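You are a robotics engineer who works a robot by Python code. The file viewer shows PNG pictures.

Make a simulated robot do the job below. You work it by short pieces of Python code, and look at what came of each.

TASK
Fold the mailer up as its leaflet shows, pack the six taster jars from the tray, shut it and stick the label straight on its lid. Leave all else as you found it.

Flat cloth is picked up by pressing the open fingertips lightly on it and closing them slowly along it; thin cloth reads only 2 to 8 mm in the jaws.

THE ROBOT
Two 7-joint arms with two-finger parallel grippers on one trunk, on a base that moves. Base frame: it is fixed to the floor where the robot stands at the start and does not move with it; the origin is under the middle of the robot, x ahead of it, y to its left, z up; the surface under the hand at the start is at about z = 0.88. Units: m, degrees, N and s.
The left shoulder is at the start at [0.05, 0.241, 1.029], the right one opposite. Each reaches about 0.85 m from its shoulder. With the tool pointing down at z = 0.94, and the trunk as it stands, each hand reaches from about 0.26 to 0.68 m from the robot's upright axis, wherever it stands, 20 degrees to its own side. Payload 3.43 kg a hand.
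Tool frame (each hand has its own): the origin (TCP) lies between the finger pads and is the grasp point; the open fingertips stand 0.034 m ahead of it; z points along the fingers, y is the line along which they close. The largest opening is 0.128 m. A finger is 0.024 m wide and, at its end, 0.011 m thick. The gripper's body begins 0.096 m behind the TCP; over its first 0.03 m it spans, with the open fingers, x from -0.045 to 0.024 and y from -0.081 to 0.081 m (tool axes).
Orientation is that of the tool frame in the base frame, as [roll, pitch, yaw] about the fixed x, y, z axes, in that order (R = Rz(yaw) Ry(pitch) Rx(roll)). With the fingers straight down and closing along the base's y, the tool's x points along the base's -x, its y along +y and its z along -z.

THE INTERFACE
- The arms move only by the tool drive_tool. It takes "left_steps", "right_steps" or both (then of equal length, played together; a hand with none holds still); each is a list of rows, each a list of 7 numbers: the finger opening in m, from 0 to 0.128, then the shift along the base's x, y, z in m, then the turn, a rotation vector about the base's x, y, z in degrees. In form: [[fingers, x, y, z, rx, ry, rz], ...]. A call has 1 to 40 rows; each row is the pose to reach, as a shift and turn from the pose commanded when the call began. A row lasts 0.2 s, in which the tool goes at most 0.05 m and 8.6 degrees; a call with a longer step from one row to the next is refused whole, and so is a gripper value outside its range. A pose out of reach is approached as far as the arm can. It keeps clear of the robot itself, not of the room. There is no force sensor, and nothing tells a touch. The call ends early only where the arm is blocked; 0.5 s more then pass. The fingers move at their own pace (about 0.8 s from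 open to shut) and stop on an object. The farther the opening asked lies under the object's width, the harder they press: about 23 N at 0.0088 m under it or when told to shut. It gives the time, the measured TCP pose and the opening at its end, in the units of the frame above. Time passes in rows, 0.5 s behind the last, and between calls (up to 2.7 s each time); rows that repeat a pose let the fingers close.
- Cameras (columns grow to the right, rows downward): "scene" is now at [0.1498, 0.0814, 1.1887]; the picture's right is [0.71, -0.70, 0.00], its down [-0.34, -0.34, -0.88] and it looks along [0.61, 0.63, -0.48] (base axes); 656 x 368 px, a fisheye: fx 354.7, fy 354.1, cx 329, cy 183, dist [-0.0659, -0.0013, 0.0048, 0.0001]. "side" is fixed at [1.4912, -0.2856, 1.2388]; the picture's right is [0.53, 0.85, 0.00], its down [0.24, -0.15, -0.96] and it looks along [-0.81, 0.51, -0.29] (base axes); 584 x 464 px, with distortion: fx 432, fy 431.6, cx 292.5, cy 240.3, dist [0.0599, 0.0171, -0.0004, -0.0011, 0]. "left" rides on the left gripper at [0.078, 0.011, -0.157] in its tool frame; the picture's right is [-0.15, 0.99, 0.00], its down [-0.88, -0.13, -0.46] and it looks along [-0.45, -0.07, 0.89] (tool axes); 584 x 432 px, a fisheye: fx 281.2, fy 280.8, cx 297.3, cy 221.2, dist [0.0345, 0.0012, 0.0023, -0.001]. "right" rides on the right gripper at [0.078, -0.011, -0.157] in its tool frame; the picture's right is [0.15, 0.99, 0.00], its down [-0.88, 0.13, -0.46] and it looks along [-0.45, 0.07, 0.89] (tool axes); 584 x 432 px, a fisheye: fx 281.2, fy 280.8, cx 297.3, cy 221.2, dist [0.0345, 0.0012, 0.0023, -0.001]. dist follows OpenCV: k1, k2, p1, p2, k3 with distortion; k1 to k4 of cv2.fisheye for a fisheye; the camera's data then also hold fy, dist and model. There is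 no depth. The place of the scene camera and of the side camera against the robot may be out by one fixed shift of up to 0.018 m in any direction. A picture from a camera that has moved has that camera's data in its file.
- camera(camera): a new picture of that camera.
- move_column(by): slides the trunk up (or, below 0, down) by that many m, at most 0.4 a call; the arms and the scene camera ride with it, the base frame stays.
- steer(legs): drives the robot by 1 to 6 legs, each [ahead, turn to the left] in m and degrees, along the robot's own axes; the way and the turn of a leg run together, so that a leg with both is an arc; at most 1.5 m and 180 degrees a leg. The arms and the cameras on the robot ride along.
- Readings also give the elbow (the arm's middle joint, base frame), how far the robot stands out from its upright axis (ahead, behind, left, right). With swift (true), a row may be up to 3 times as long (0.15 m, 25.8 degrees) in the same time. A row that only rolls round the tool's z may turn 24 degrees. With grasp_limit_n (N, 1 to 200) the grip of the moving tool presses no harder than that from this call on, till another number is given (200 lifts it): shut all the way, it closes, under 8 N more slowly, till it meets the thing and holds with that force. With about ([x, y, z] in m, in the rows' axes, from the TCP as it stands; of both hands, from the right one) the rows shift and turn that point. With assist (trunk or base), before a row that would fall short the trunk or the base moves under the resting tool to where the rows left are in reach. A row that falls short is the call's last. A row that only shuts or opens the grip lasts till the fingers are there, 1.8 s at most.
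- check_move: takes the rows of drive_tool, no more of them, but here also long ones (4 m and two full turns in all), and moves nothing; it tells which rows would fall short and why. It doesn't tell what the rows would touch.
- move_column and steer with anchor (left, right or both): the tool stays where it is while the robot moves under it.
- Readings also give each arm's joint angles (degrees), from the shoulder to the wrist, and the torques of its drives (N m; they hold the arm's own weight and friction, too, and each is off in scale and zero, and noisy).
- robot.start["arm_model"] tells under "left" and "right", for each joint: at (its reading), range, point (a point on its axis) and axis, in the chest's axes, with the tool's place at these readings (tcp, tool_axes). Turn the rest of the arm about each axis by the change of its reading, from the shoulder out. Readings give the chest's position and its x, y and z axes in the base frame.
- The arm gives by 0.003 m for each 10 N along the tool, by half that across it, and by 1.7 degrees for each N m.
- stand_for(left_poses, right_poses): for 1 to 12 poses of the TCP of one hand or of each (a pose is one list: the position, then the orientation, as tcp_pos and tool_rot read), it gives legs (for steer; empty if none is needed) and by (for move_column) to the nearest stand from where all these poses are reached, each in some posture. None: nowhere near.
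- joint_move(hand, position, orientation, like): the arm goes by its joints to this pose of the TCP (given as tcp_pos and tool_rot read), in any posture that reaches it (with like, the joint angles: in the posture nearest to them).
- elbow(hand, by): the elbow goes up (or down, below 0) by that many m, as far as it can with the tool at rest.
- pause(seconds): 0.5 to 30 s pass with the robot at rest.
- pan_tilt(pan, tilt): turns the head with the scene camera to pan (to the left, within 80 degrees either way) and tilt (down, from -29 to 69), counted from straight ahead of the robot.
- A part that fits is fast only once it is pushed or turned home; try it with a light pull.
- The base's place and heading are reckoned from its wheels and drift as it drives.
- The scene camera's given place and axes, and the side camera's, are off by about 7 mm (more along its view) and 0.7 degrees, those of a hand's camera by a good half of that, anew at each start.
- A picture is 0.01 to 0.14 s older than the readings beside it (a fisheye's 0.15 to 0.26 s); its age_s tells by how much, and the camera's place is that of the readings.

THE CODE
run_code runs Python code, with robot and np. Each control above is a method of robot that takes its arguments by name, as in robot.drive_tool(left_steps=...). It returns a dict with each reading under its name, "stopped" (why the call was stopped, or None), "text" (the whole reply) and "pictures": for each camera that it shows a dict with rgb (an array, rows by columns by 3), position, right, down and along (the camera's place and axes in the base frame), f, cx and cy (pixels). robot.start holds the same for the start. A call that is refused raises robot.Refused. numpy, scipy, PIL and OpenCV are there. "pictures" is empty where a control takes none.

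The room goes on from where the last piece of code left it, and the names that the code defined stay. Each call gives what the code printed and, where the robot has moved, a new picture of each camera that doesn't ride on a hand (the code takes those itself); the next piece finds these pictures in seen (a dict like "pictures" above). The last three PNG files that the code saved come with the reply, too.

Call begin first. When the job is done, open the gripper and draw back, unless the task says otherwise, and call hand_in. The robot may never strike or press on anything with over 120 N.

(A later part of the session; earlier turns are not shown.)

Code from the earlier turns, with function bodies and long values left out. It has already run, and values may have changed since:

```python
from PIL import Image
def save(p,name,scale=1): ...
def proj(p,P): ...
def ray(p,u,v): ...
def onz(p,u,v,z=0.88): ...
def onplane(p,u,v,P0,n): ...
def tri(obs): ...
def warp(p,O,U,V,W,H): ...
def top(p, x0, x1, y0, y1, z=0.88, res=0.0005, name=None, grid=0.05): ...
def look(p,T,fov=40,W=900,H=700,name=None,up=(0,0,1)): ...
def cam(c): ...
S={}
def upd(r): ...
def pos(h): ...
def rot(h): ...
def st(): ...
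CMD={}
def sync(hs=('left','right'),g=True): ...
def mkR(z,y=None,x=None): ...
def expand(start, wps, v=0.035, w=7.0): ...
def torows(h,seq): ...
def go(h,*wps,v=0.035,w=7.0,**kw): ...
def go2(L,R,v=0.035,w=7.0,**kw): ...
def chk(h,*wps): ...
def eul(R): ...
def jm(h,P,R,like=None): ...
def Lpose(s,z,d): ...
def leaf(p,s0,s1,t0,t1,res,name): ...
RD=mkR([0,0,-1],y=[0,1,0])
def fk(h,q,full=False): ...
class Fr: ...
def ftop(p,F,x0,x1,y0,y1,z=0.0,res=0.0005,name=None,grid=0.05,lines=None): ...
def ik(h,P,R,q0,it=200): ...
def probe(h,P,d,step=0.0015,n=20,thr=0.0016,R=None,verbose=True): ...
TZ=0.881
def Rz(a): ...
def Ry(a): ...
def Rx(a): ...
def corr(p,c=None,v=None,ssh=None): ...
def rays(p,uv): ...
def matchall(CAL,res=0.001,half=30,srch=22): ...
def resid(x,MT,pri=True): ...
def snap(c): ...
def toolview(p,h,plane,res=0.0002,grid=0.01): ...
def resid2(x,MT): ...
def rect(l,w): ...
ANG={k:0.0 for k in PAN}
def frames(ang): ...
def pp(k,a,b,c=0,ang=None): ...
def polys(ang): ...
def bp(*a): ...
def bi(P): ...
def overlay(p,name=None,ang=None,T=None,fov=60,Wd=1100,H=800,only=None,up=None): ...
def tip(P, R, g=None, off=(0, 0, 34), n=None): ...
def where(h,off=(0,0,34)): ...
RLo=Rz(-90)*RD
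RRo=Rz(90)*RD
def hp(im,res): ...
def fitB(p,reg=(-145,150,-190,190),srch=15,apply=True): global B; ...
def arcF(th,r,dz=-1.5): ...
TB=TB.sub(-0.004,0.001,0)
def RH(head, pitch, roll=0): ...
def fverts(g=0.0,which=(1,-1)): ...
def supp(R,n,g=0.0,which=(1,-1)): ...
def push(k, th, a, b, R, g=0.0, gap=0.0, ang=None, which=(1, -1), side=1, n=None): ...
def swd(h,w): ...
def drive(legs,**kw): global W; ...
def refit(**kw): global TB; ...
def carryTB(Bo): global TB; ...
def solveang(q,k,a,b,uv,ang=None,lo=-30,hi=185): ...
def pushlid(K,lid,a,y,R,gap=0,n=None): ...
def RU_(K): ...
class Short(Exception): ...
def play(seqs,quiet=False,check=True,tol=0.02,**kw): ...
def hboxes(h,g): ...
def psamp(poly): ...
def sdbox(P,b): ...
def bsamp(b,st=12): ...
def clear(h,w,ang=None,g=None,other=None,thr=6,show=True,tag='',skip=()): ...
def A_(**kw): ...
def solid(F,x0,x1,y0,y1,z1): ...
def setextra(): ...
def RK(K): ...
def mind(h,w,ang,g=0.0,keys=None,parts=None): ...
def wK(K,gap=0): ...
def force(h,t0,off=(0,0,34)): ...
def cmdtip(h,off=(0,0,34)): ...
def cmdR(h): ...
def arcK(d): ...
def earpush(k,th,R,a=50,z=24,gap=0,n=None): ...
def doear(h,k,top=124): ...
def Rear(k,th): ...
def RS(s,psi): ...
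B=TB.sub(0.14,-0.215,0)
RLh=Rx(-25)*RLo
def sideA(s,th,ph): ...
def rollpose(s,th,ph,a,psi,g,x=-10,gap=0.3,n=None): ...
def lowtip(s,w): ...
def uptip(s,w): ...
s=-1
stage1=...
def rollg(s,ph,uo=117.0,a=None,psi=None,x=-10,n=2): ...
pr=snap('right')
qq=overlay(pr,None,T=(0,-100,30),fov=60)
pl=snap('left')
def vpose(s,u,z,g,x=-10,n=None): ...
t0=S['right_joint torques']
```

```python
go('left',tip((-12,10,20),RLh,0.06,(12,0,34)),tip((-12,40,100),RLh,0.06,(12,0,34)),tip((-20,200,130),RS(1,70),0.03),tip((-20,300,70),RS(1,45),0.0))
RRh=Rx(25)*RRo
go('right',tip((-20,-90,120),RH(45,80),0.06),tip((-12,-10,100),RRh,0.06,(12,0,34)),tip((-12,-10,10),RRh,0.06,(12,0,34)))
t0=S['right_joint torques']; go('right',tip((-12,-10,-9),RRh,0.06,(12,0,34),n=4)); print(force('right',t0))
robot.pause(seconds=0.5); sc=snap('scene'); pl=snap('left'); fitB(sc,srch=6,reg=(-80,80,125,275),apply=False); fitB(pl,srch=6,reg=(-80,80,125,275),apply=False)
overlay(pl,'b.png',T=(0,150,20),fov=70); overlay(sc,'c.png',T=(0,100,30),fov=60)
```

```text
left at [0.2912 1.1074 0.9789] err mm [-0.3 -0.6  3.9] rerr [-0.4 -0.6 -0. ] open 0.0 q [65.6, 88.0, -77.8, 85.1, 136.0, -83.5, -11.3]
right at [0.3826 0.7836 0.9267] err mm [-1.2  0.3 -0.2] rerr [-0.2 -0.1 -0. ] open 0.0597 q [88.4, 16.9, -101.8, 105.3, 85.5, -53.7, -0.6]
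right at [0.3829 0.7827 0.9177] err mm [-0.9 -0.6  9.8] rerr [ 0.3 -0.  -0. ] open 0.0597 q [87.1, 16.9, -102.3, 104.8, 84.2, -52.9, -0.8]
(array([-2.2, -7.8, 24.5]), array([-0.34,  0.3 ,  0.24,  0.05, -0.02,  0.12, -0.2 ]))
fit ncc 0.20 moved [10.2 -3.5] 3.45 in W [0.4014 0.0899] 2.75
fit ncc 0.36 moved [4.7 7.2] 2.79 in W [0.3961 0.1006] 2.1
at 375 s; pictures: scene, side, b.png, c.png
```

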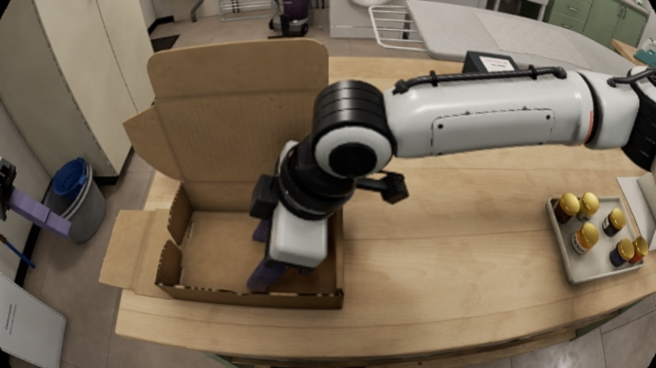

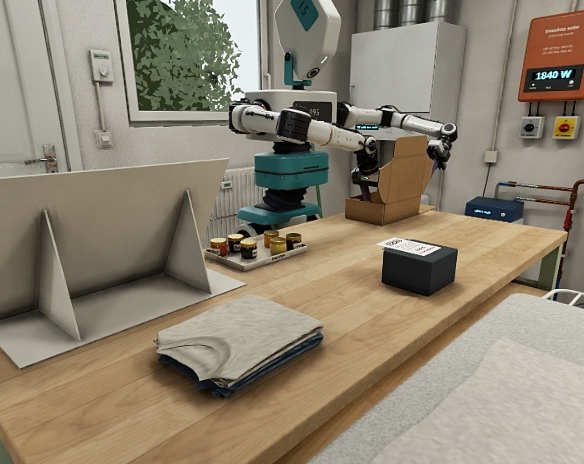

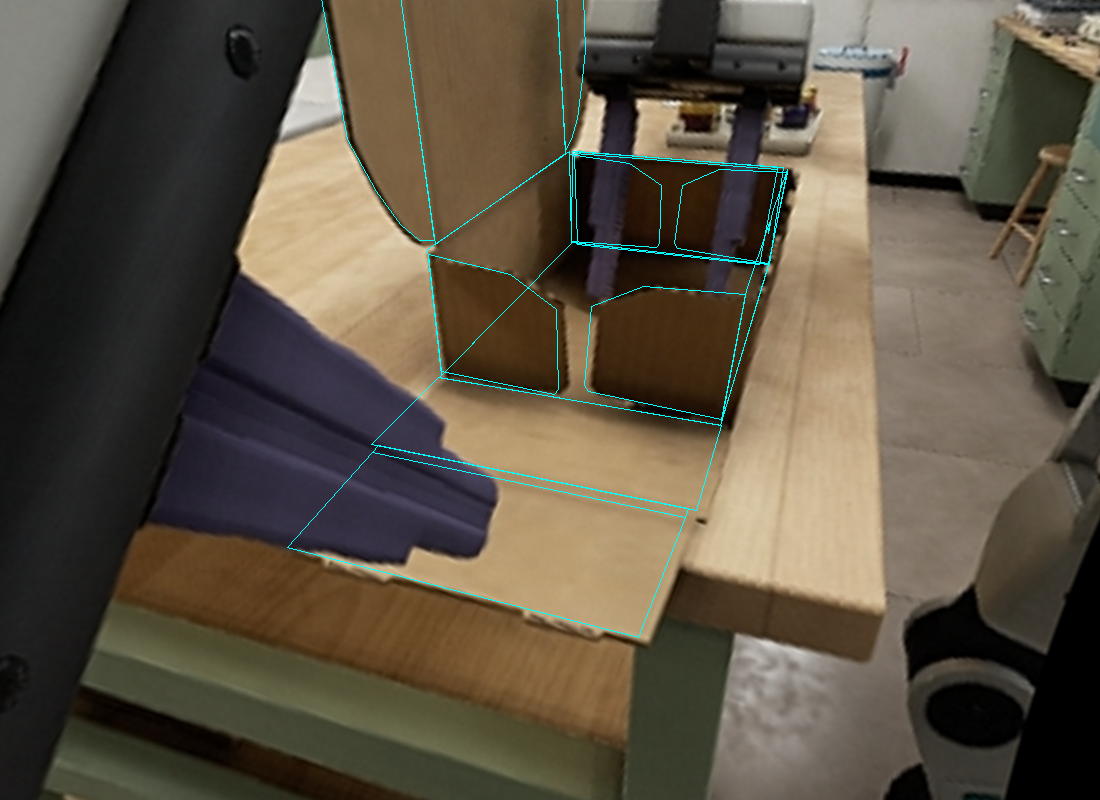

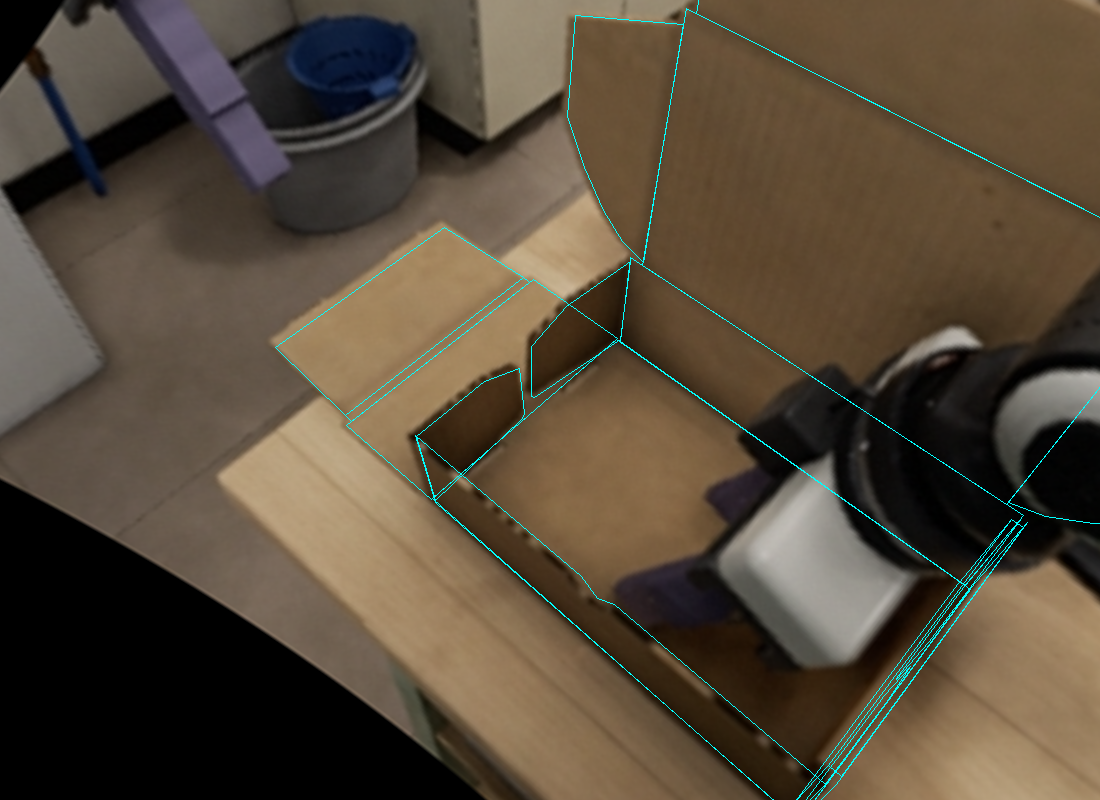

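```python
B=B.sub(-0.0015,0.002,0); ANG.update(F=85,K=88,lid=-1); s=1
go('left',tip((-15,295,20),RS(1,40),0.0),tip((-15,285,-28),RS(1,38),0.0),tip((-15,240,-28),RS(1,38),0.0),v=0.025)
st1=[(2,2,46,38,0.0,-15),(8,10,46,38,0.0,-15),(14,14,45,38,0.0,-15)]+[v[:5]+(-10,) for v in stage1[1:]]
go('left',*[rollpose(s,*v,n=2) for v in st1],v=0.015); robot.pause(seconds=0.5)
ANG.update(L=90,Ls=21,Li=21,FL=90,KL=90)
overlay(snap('left'),'b.png',T=(0,100,50),fov=80); sc=snap('scene'); overlay(sc,'c.png',T=(0,80,50),fov=60)
```

```text
left at [0.3076 1.0563 0.8769] err mm [-1.1  0.9  3. ] rerr [ 0.3 -0.2  0.1] open 0.0 q [59.2, 79.2, -89.5, 81.7, 145.3, -69.8, -23.5]
left at [0.3462 0.9254 0.9759] err mm [-1.  -1.1  3. ] rerr [-0.1 -0.3  0.2] open 0.0665 q [62.5, 80.1, -82.1, 106.1, 143.9, -58.3, -2.3]
at 382 s; pictures: scene, side, b.png, c.png
```

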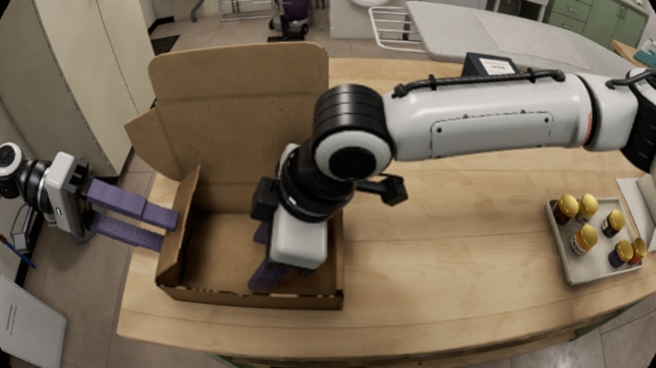

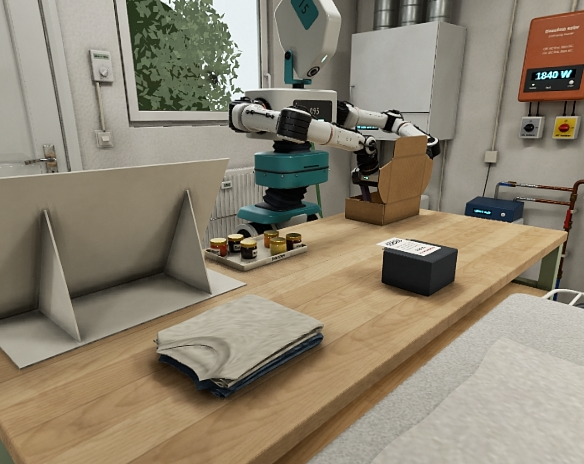

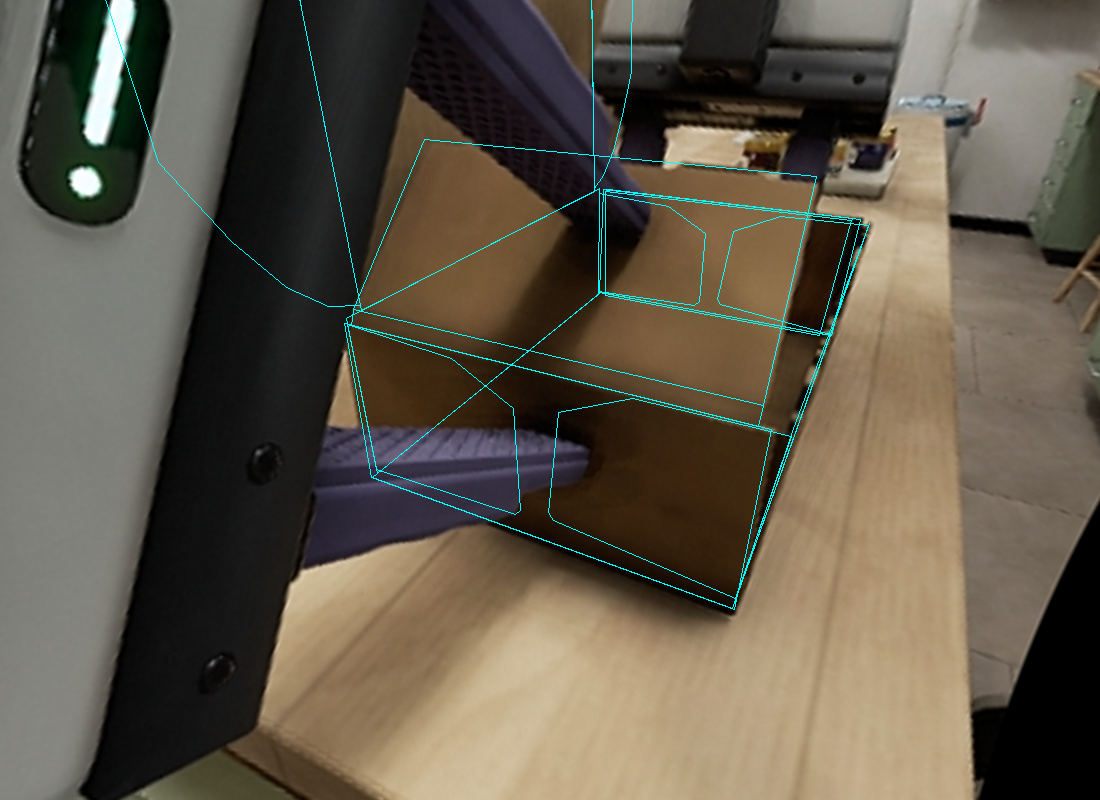

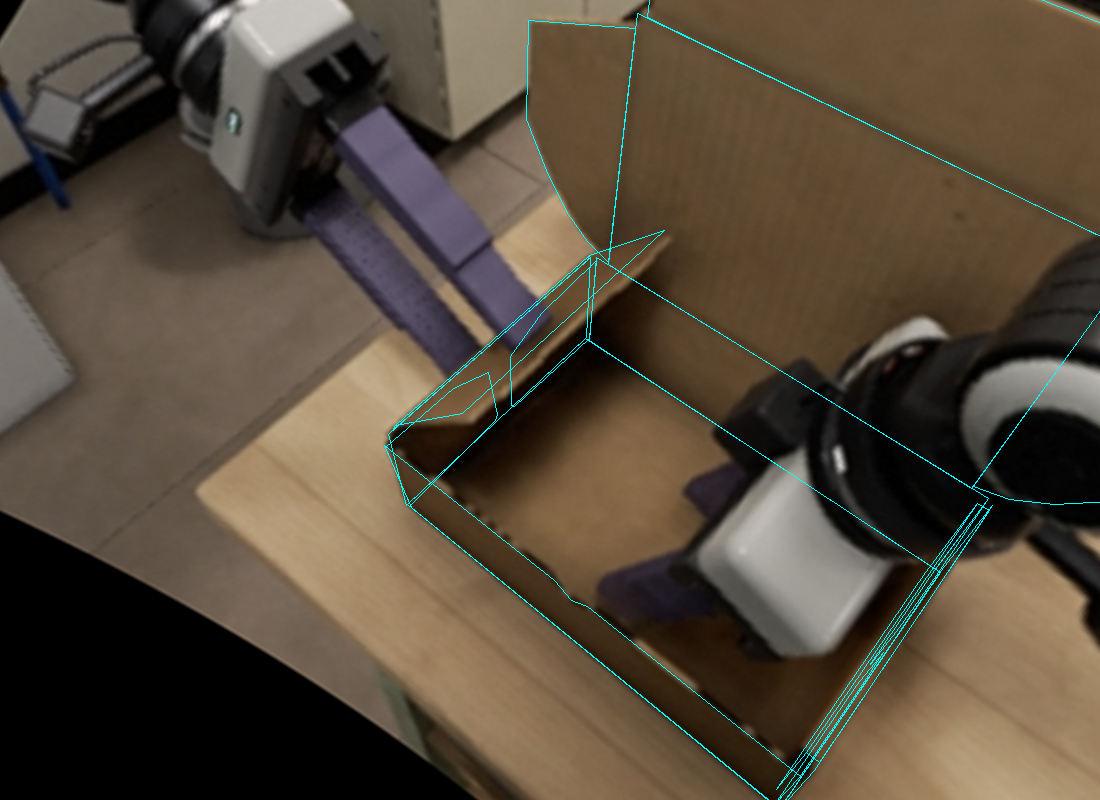

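```python
go('left',*[rollg(s,ph) for ph in(55,65,75,85,95,105,115,125,135)],rollg(s,145,a=48,psi=76,n=3),rollg(s,153,a=54,psi=83,n=3),rollg(s,159,a=60,psi=89,n=3),v=0.015); robot.pause(seconds=0.5)
print(where('left'),CMD['left'][2])
ANG.update(Ls=80,Li=80)
overlay(snap('left'),'b.png',T=(0,100,30),fov=60); overlay(snap('right'),'a.png',T=(-10,100,20),fov=40,only=[])
```

```text
left at [0.3524 0.8981 0.9375] err mm [-2.1 -0.1  5.7] rerr [ 0.4 -0.4  0.1] open 0.0305 q [83.6, 52.4, -91.7, 121.3, 83.1, -85.6, 68.9]
[-11.797  103.1131  22.5038] 0.02900441751327332
at 389 s; pictures: scene, side, b.png, a.png
```

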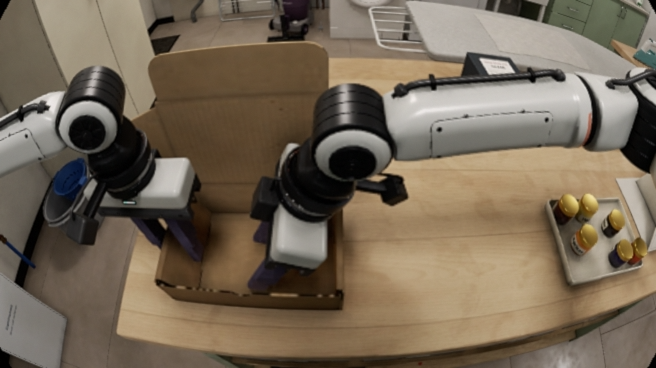

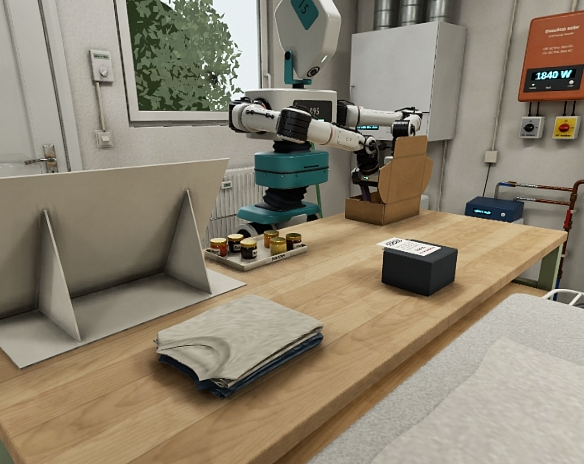

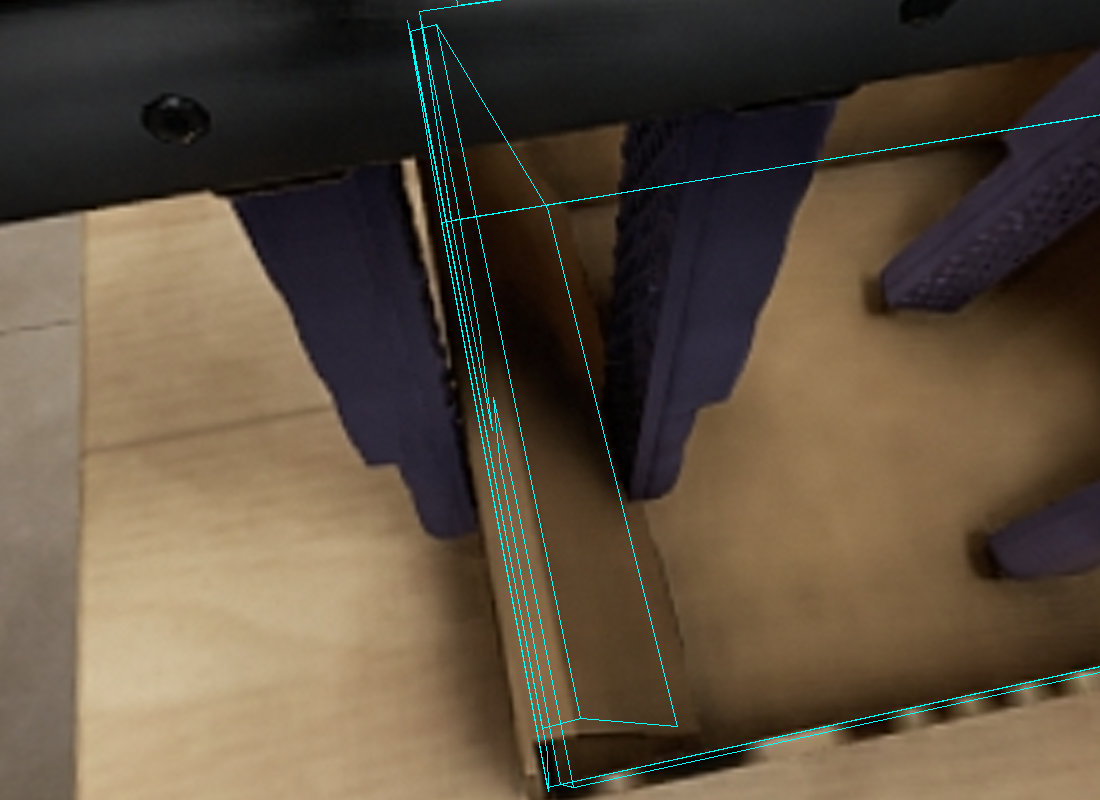

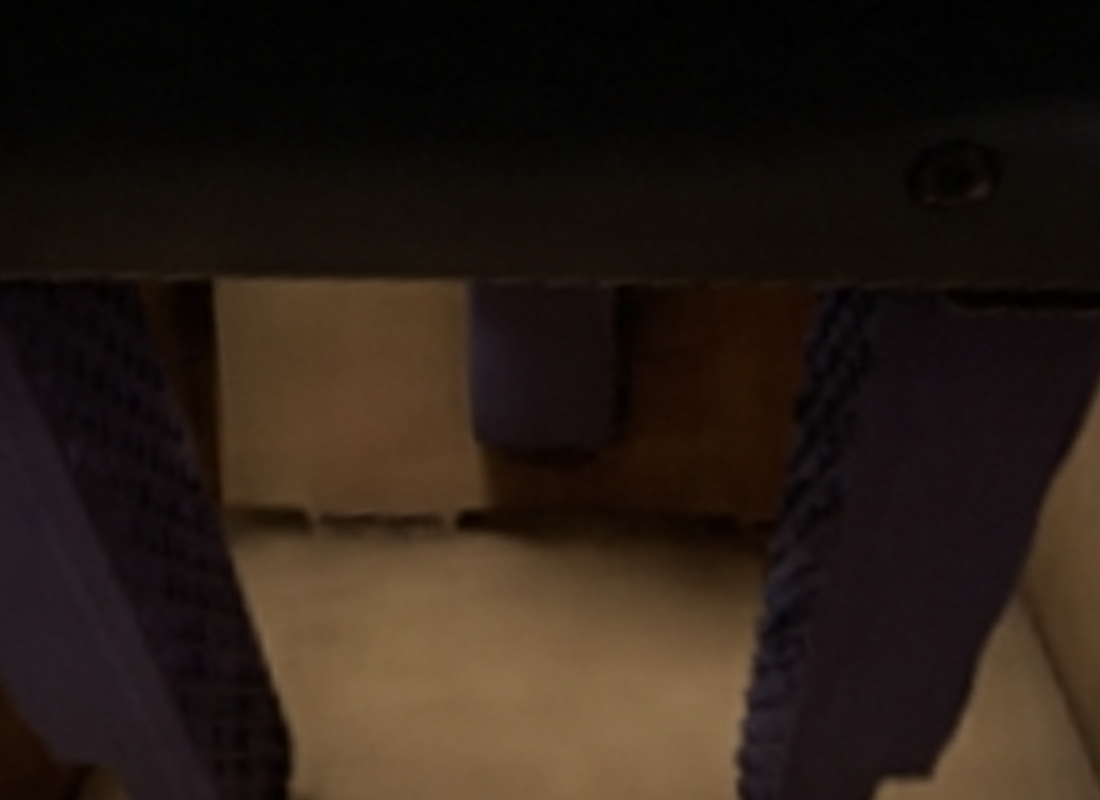

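```python
go('left',vpose(s,102.5,12,0.033,n=2),vpose(s,102.5,3,0.033,n=3)); print(where('left'))
go('left',vpose(s,102.5,4.5,0.033,n=2)); print(where('left'))
go('left',vpose(s,106,5.5,0.0,n=3)); print(where('left'))
for u,z in((109,7),(111,8.5)):
    if S['left_opening']<0.013: break
    go('left',vpose(s,u,z,0.0,n=3)); print(where('left'))
overlay(snap('left'),'b.png',T=(0,100,30),fov=60,only=[]); overlay(snap('right'),'a.png',T=(-10,100,20),fov=40,only=[])
```

```text
left at [0.3538 0.8975 0.9228] err mm [-0.9 -0.1  4.8] rerr [ 0.3 -0.   0.1] open 0.0342 q [82.0, 51.3, -92.9, 120.6, 80.9, -85.0, 69.5]
[-10.8302 102.7746   7.8005]
left at [0.3538 0.8974 0.9226] err mm [-0.9 -0.2  3.1] rerr [ 0.2 -0.   0.1] open 0.0342 q [82.0, 51.3, -92.9, 120.6, 80.9, -84.9, 69.5]
[-10.8552 102.6185   7.6003]
left at [0.3519 0.9015 0.923 ] err mm [-1.9  0.5  2.5] rerr [-0.7 -0.3  0.1] open 0.0244 q [81.8, 52.9, -92.5, 120.9, 81.3, -84.0, 68.2]
[-11.6668 106.4703   8.0034]
left at [0.3504 0.905  0.9246] err mm [-2.7  1.1  2.6] rerr [-0.3 -0.5  0.1] open 0.0164 q [81.9, 53.2, -92.4, 121.1, 81.2, -84.6, 68.0]
[-12.0647 110.472    9.6017]
left at [0.3513 0.9075 0.9253] err mm [-1.3  1.6  1.8] rerr [ 0.3 -0.2  0.1] open 0.0089 q [82.0, 53.5, -92.4, 121.2, 81.0, -85.0, 67.9]
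[-10.6272 113.0229  10.3007]
at 396 s; pictures: scene, side, b.png, a.png
```

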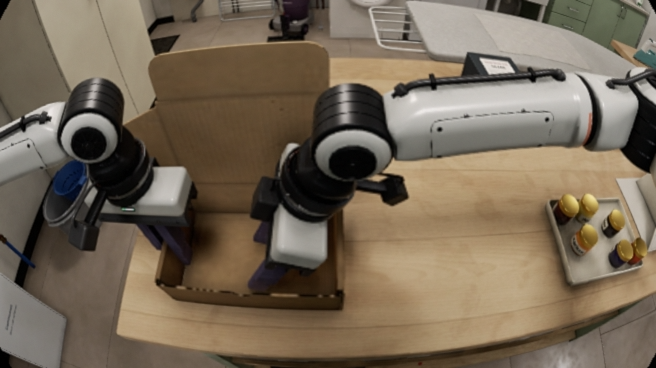

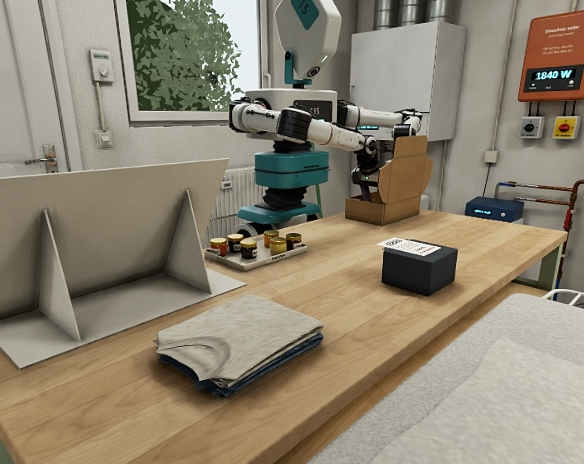

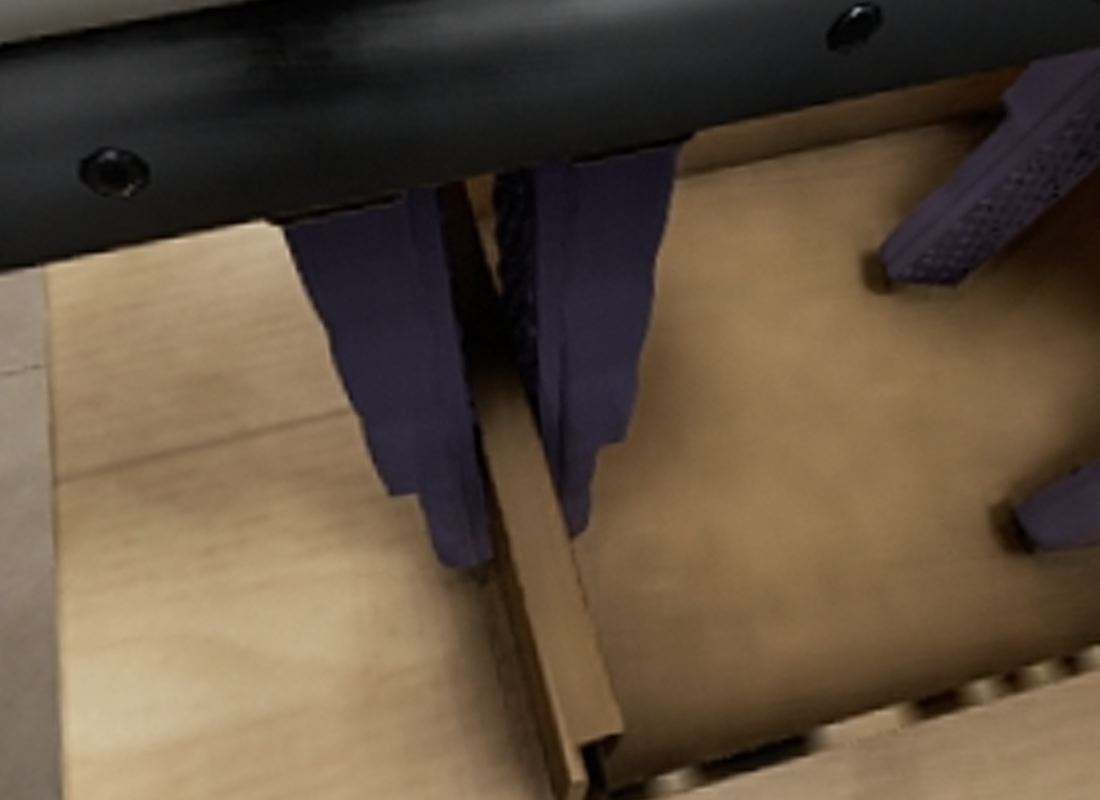

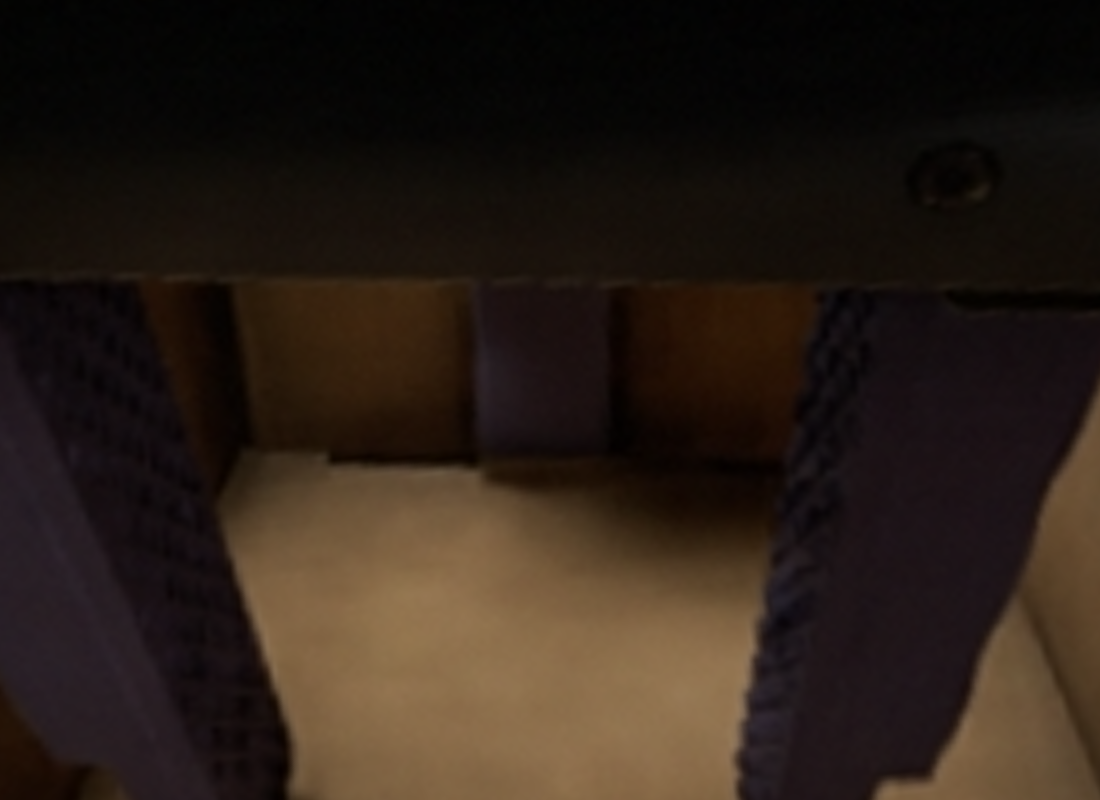

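```python
go('left',vpose(s,112,6,0.0,n=2),vpose(s,112,6,0.045,n=4)); go('left',vpose(s,112,110,0.045)); robot.pause(seconds=1.0)
overlay(snap('right'),'a.png',T=(-10,100,20),fov=40,only=[])
go('right',tip((-12,-10,20),RRh,0.06,(12,0,34)),tip((-20,-40,110),RRh,0.06,(12,0,34)),tip((-10,-190,130),RRo,0.06))
go('left',tip((-10,190,130),RLo,0.06))
ANG.update(Ls=90,Li=90); robot.pause(seconds=0.5)
sc=snap('scene'); overlay(sc,'c.png',T=(0,0,70),fov=70); pr=snap('right'); pl=snap('left')
im1=ftop(pr,B,-0.1,0.1,-0.14,0.14,z=0.07,res=0.0004,grid=0.02); im2=ftop(pl,B,-0.1,0.1,-0.14,0.14,z=0.07,res=0.0004,grid=0.02)
Image.fromarray(np.vstack([np.array(im1),np.array(im2)])).save('b.png')
```

```text
left at [0.3523 0.9054 0.9219] err mm [-0.  -1.4  0.9] rerr [ 0.1 -0.4  0.1] open 0.0447 q [81.7, 53.1, -92.4, 120.8, 80.9, -84.6, 68.0]
left at [0.3512 0.9048 1.0265] err mm [-1.1 -2.   1.5] rerr [ 0.1 -0.5  0.2] open 0.0447 q [92.7, 53.4, -84.7, 121.8, 95.0, -95.2, 68.5]
right at [0.426  0.6141 1.045 ] err mm [-1.9 -0.4 -0. ] rerr [-0.2 -0.1  0.2] open 0.0597 q [107.9, 31.6, -98.0, 114.5, 104.5, -85.4, -8.6]
left at [0.3325 0.9821 1.0457] err mm [-0.3 -0.2  0.7] rerr [-0.2  0.3 -0. ] open 0.0597 q [89.9, 65.6, -77.4, 120.1, 96.6, -100.9, -35.4]
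at 407 s; pictures: scene, side, a.png, c.png, b.png
```

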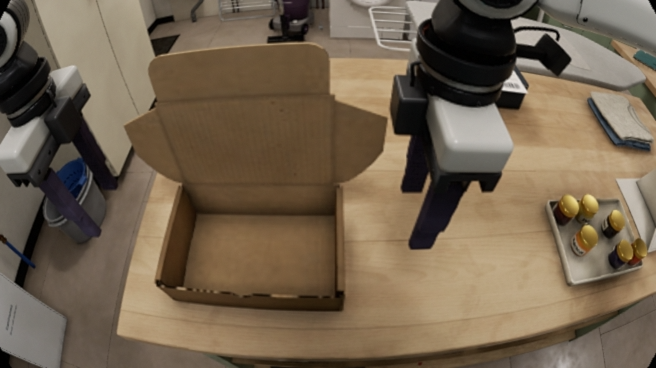

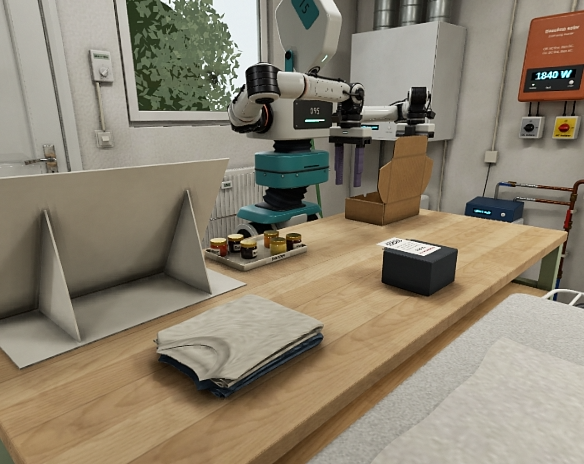

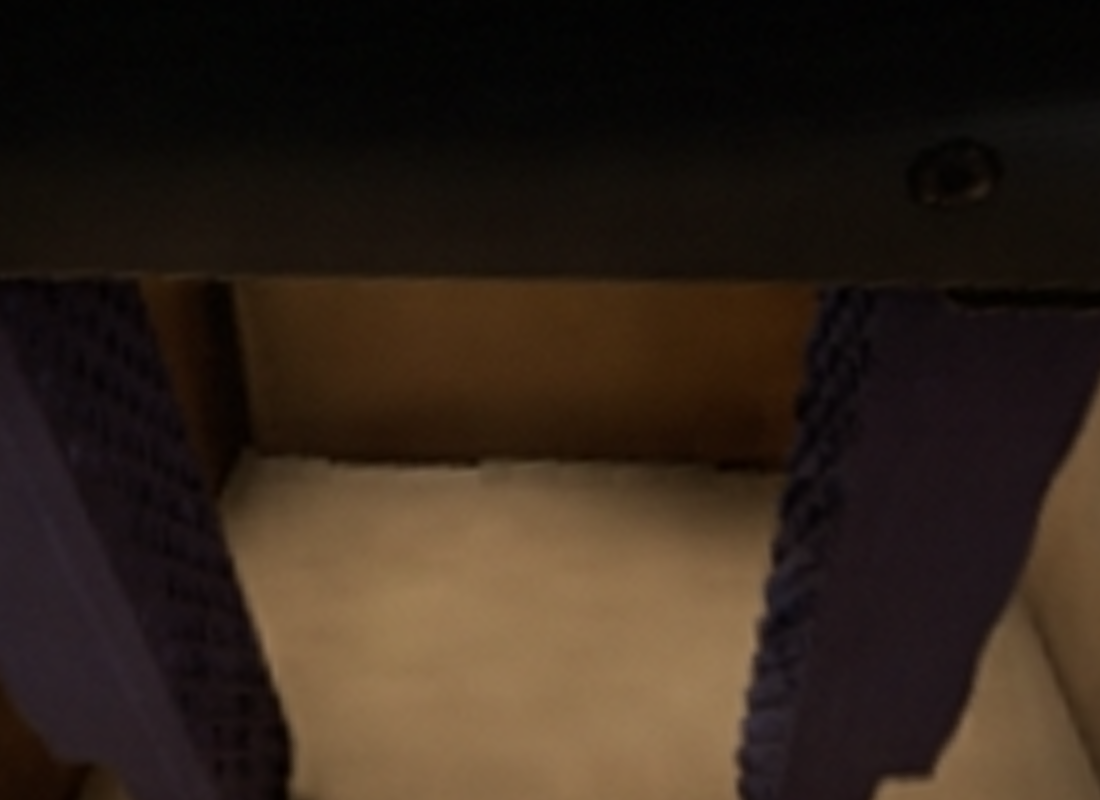

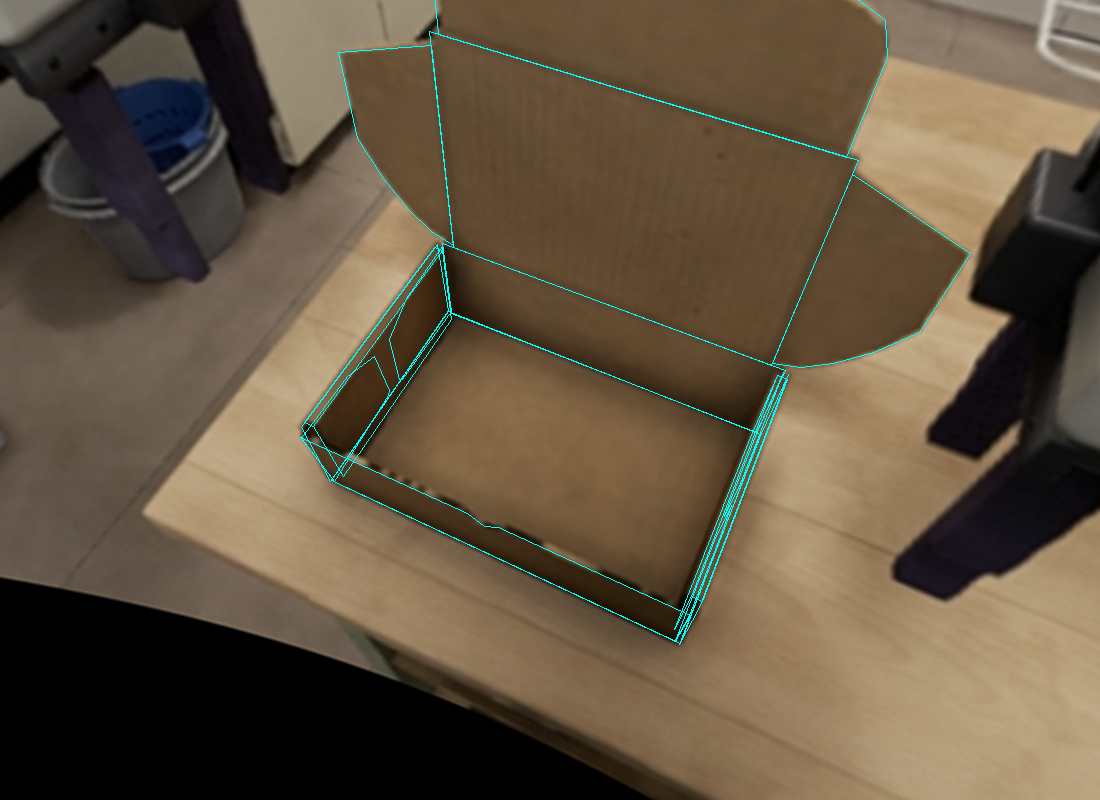

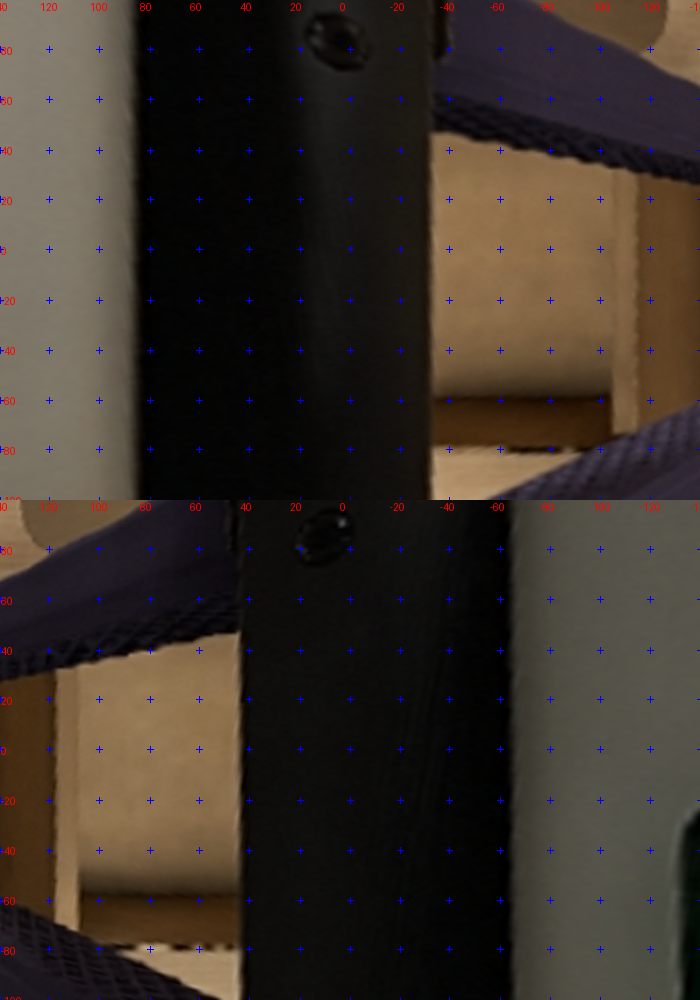

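```python
B=B.sub(0,0.0015,0); ANG.update(F=85.5)
def tb(*a): return TB.p(np.array(a[0] if len(a)==1 else a,float)/1000)
def ti(P): return TB.inv(P)*1000
RDt=TB.R(RD)
J=[]
for P in((190,-730,170),(200,-850,170)):
    go('right',(tb(P),RDt,0.128)); robot.pause(seconds=0.6); J.append(snap('right'))
ims=[np.array(ftop(p,TB,0.03,0.27,-0.98,-0.66,z=0.055,res=0.0004,grid=0.02)) for p in J]
Image.fromarray(np.vstack(ims)).save('a.png'); save(J[1],'b.png',1.5)
upd(robot.pan_tilt(pan=-55,tilt=42)); robot.pause(seconds=0.5); scj=snap('scene'); look(scj,tb(150,-810,30),45,1000,750,'c.png'); upd(robot.pan_tilt(pan=0,tilt=50))
```

```text
right at [0.5671 0.306  1.0524] err mm [-2.2 -0.7  1.4] rerr [ 0.1  0.4 -0. ] open 0.1276 q [114.2, 72.6, -106.9, 97.1, 98.2, -95.6, 24.5]
right at [0.607  0.1921 1.0516] err mm [-1.7 -0.8  0.6] rerr [0.2 0.6 0.1] open 0.1276 q [113.9, 74.4, -108.2, 76.1, 95.2, -96.6, 1.4]
at 416 s; pictures: scene, side, a.png, b.png, c.png
```

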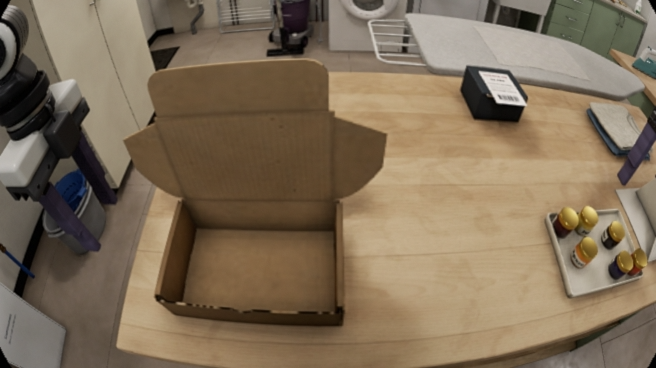

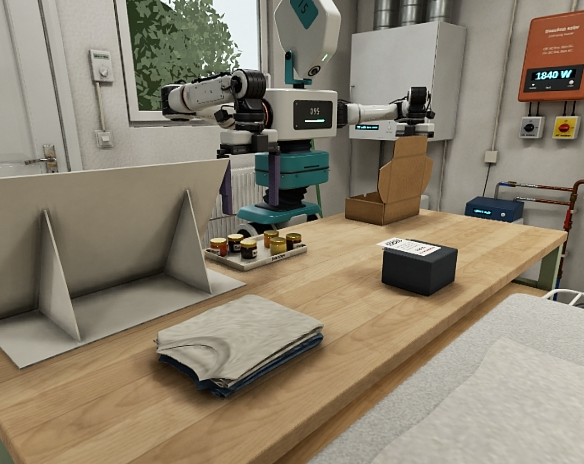

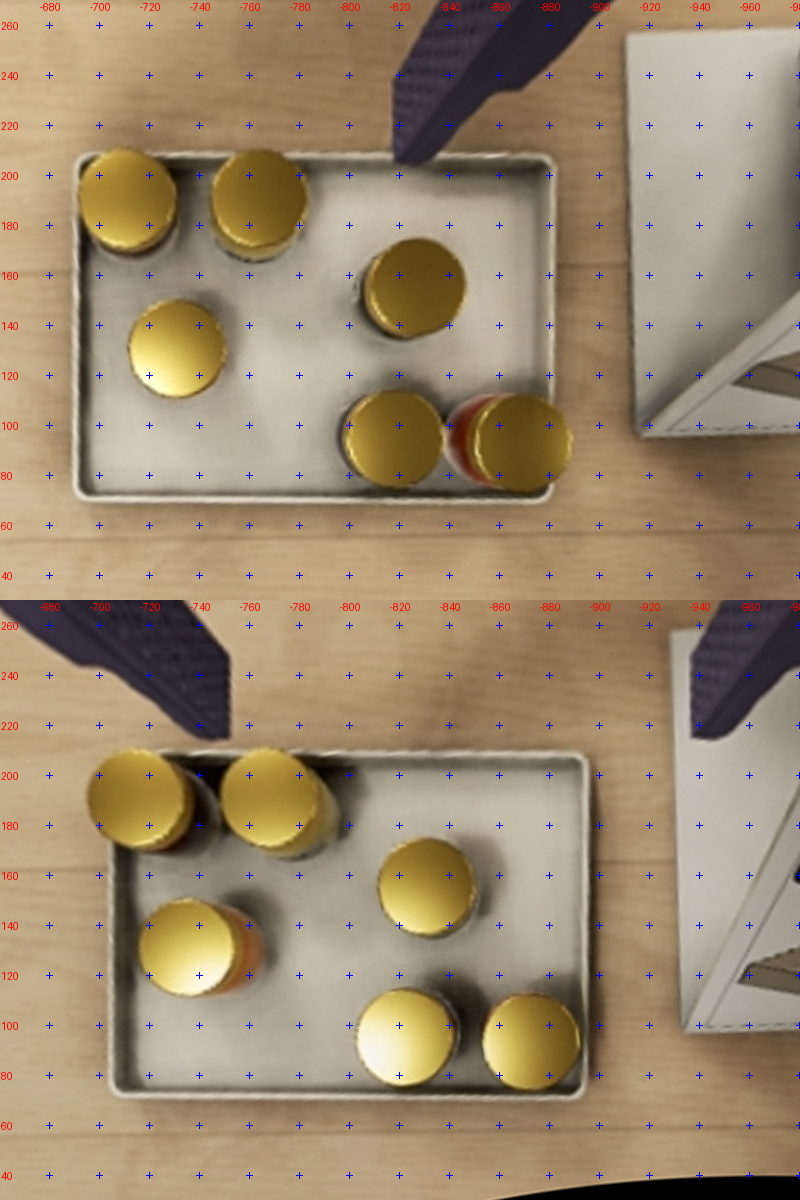

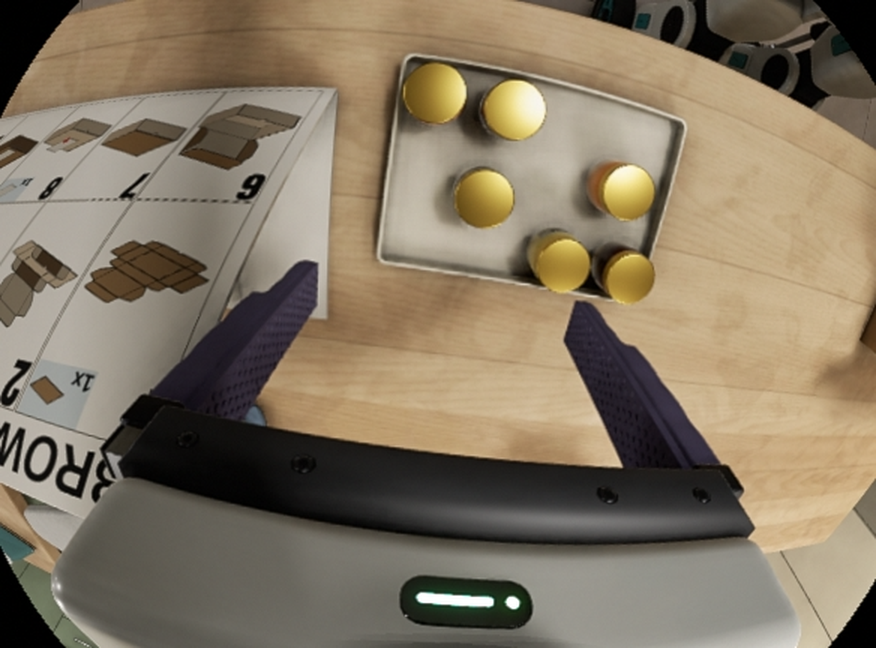

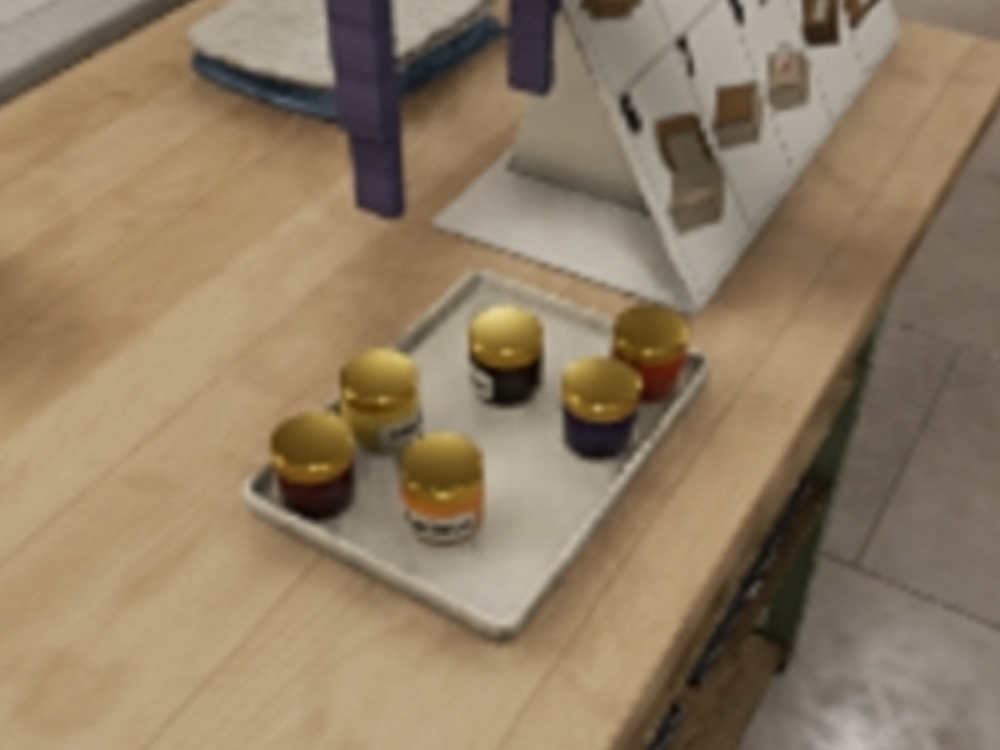

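```python
jd={'A':((191,-711),(191,-716)),'B':((191,-764),(191,-768)),'C':((131,-731),(131.5,-735)),'D':((155,-826.5),(155.5,-831)),'E':((95,-818),(95.5,-822.5)),'F':((93,-869),(93.5,-872.5))}
JP={}
for k,(a,b) in jd.items():
    X,e=tri([(J[0],*proj(J[0],tb(*a,55))[0]),(J[1],*proj(J[1],tb(*b,55))[0])]); JP[k]=ti(X); print(k,np.round(JP[k],1))
RJ=Ry(-13)*RD
def jpick(k,yaw,z,g): 
    Rw=TB.R(Rz(yaw)*RJ); c=tb(JP[k][0],JP[k][1],z); return (c-Rw.apply([0,0,0.024]),Rw,g)
def jput(x,y,z,g): return tip((x,y,z),RJ,g,(0,0,24))
slots=[(38,62),(38,0),(38,-62),(-14,62),(-14,0),(-14,-62)]
for x,y in slots[:4]:
    for z in(35,125): clear('right',jput(x,y,z,0.054),other=CMD['left'],tag=str((x,y,z)))
go('left',tip((-10,290,130),RLo,0.06),quiet=True)
def packjar(k,yaw,slot,lookfirst=False):
    x,y=slot
    go('right',jpick(k,yaw,130,0.060),jpick(k,yaw,66,0.060),quiet=True)
    e=pos('right')-CMD['right'][0]; e[2]=max(-0.001,min(e[2],0.001))
    w=jpick(k,yaw,35,0.060); go('right',(w[0]-e,w[1],w[2]),v=0.012,quiet=True)
    go('right',(None,None,0.034,4),quiet=True); g=S['right_opening']; zg=ti(pos('right')+rot('right').apply([0,0,0.024]))
    print(k,'grip',g,np.round(zg,1))
    assert 0.037<g<0.046
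    go('right',jpick(k,yaw,55,None),v=0.012,quiet=True)
    go('right',jpick(k,yaw,130,None),jput(0,-260,130,None),jput(x-8,y,125,None),jput(x,y,100,None),jput(x,y,48,None),quiet=True)
    e=pos('right')-CMD['right'][0]; assert S['right_opening']>0.037
    w=jput(x,y,zg[2]-0.7,None); go('right',(w[0]-e,w[1],None,4),quiet=True); print('  set at',np.round(where('right',(0,0,24)),1))
    go('right',(None,None,0.052,4),quiet=True)
    go('right',jput(x,y,70,0.052),v=0.015,quiet=True); go('right',jput(x-10,y,120,0.052),quiet=True)
packjar('C',0,slots[0])
robot.pause(seconds=0.5); overlay(snap('right'),'a.png',T=(10,20,20),fov=70,only=['base'])
```

```text
A [ 194.4 -709.8   43.3]
B [ 193.7 -764.8   45.6]
C [ 131.9 -730.7   45.5]
D [ 156.9 -829.9   44.3]
E [  94.6 -821.    44.3]
F [  92.7 -872.9   46.7]
(38, 62, 35) sw 0.51 Ls/fin+ 4, Li/fin+ 4
(38, 62, 125) sw 0.51 HAND/rail -0
(38, 0, 35) sw 0.47 
(38, 0, 125) sw 0.47 
(38, -62, 35) sw 0.42 Rs/fin- 4, Ri/fin- 4
(38, -62, 125) sw 0.42 
(-14, 62, 35) sw 0.48 Ls/fin+ 4, Li/fin+ 4
(-14, 62, 125) sw 0.48 HAND/rail -0
C grip 0.0411 [ 132.3 -732.8   34.5]
  set at [38.4 60.3 33.5]
at 434 s; pictures: scene, side, a.png
```

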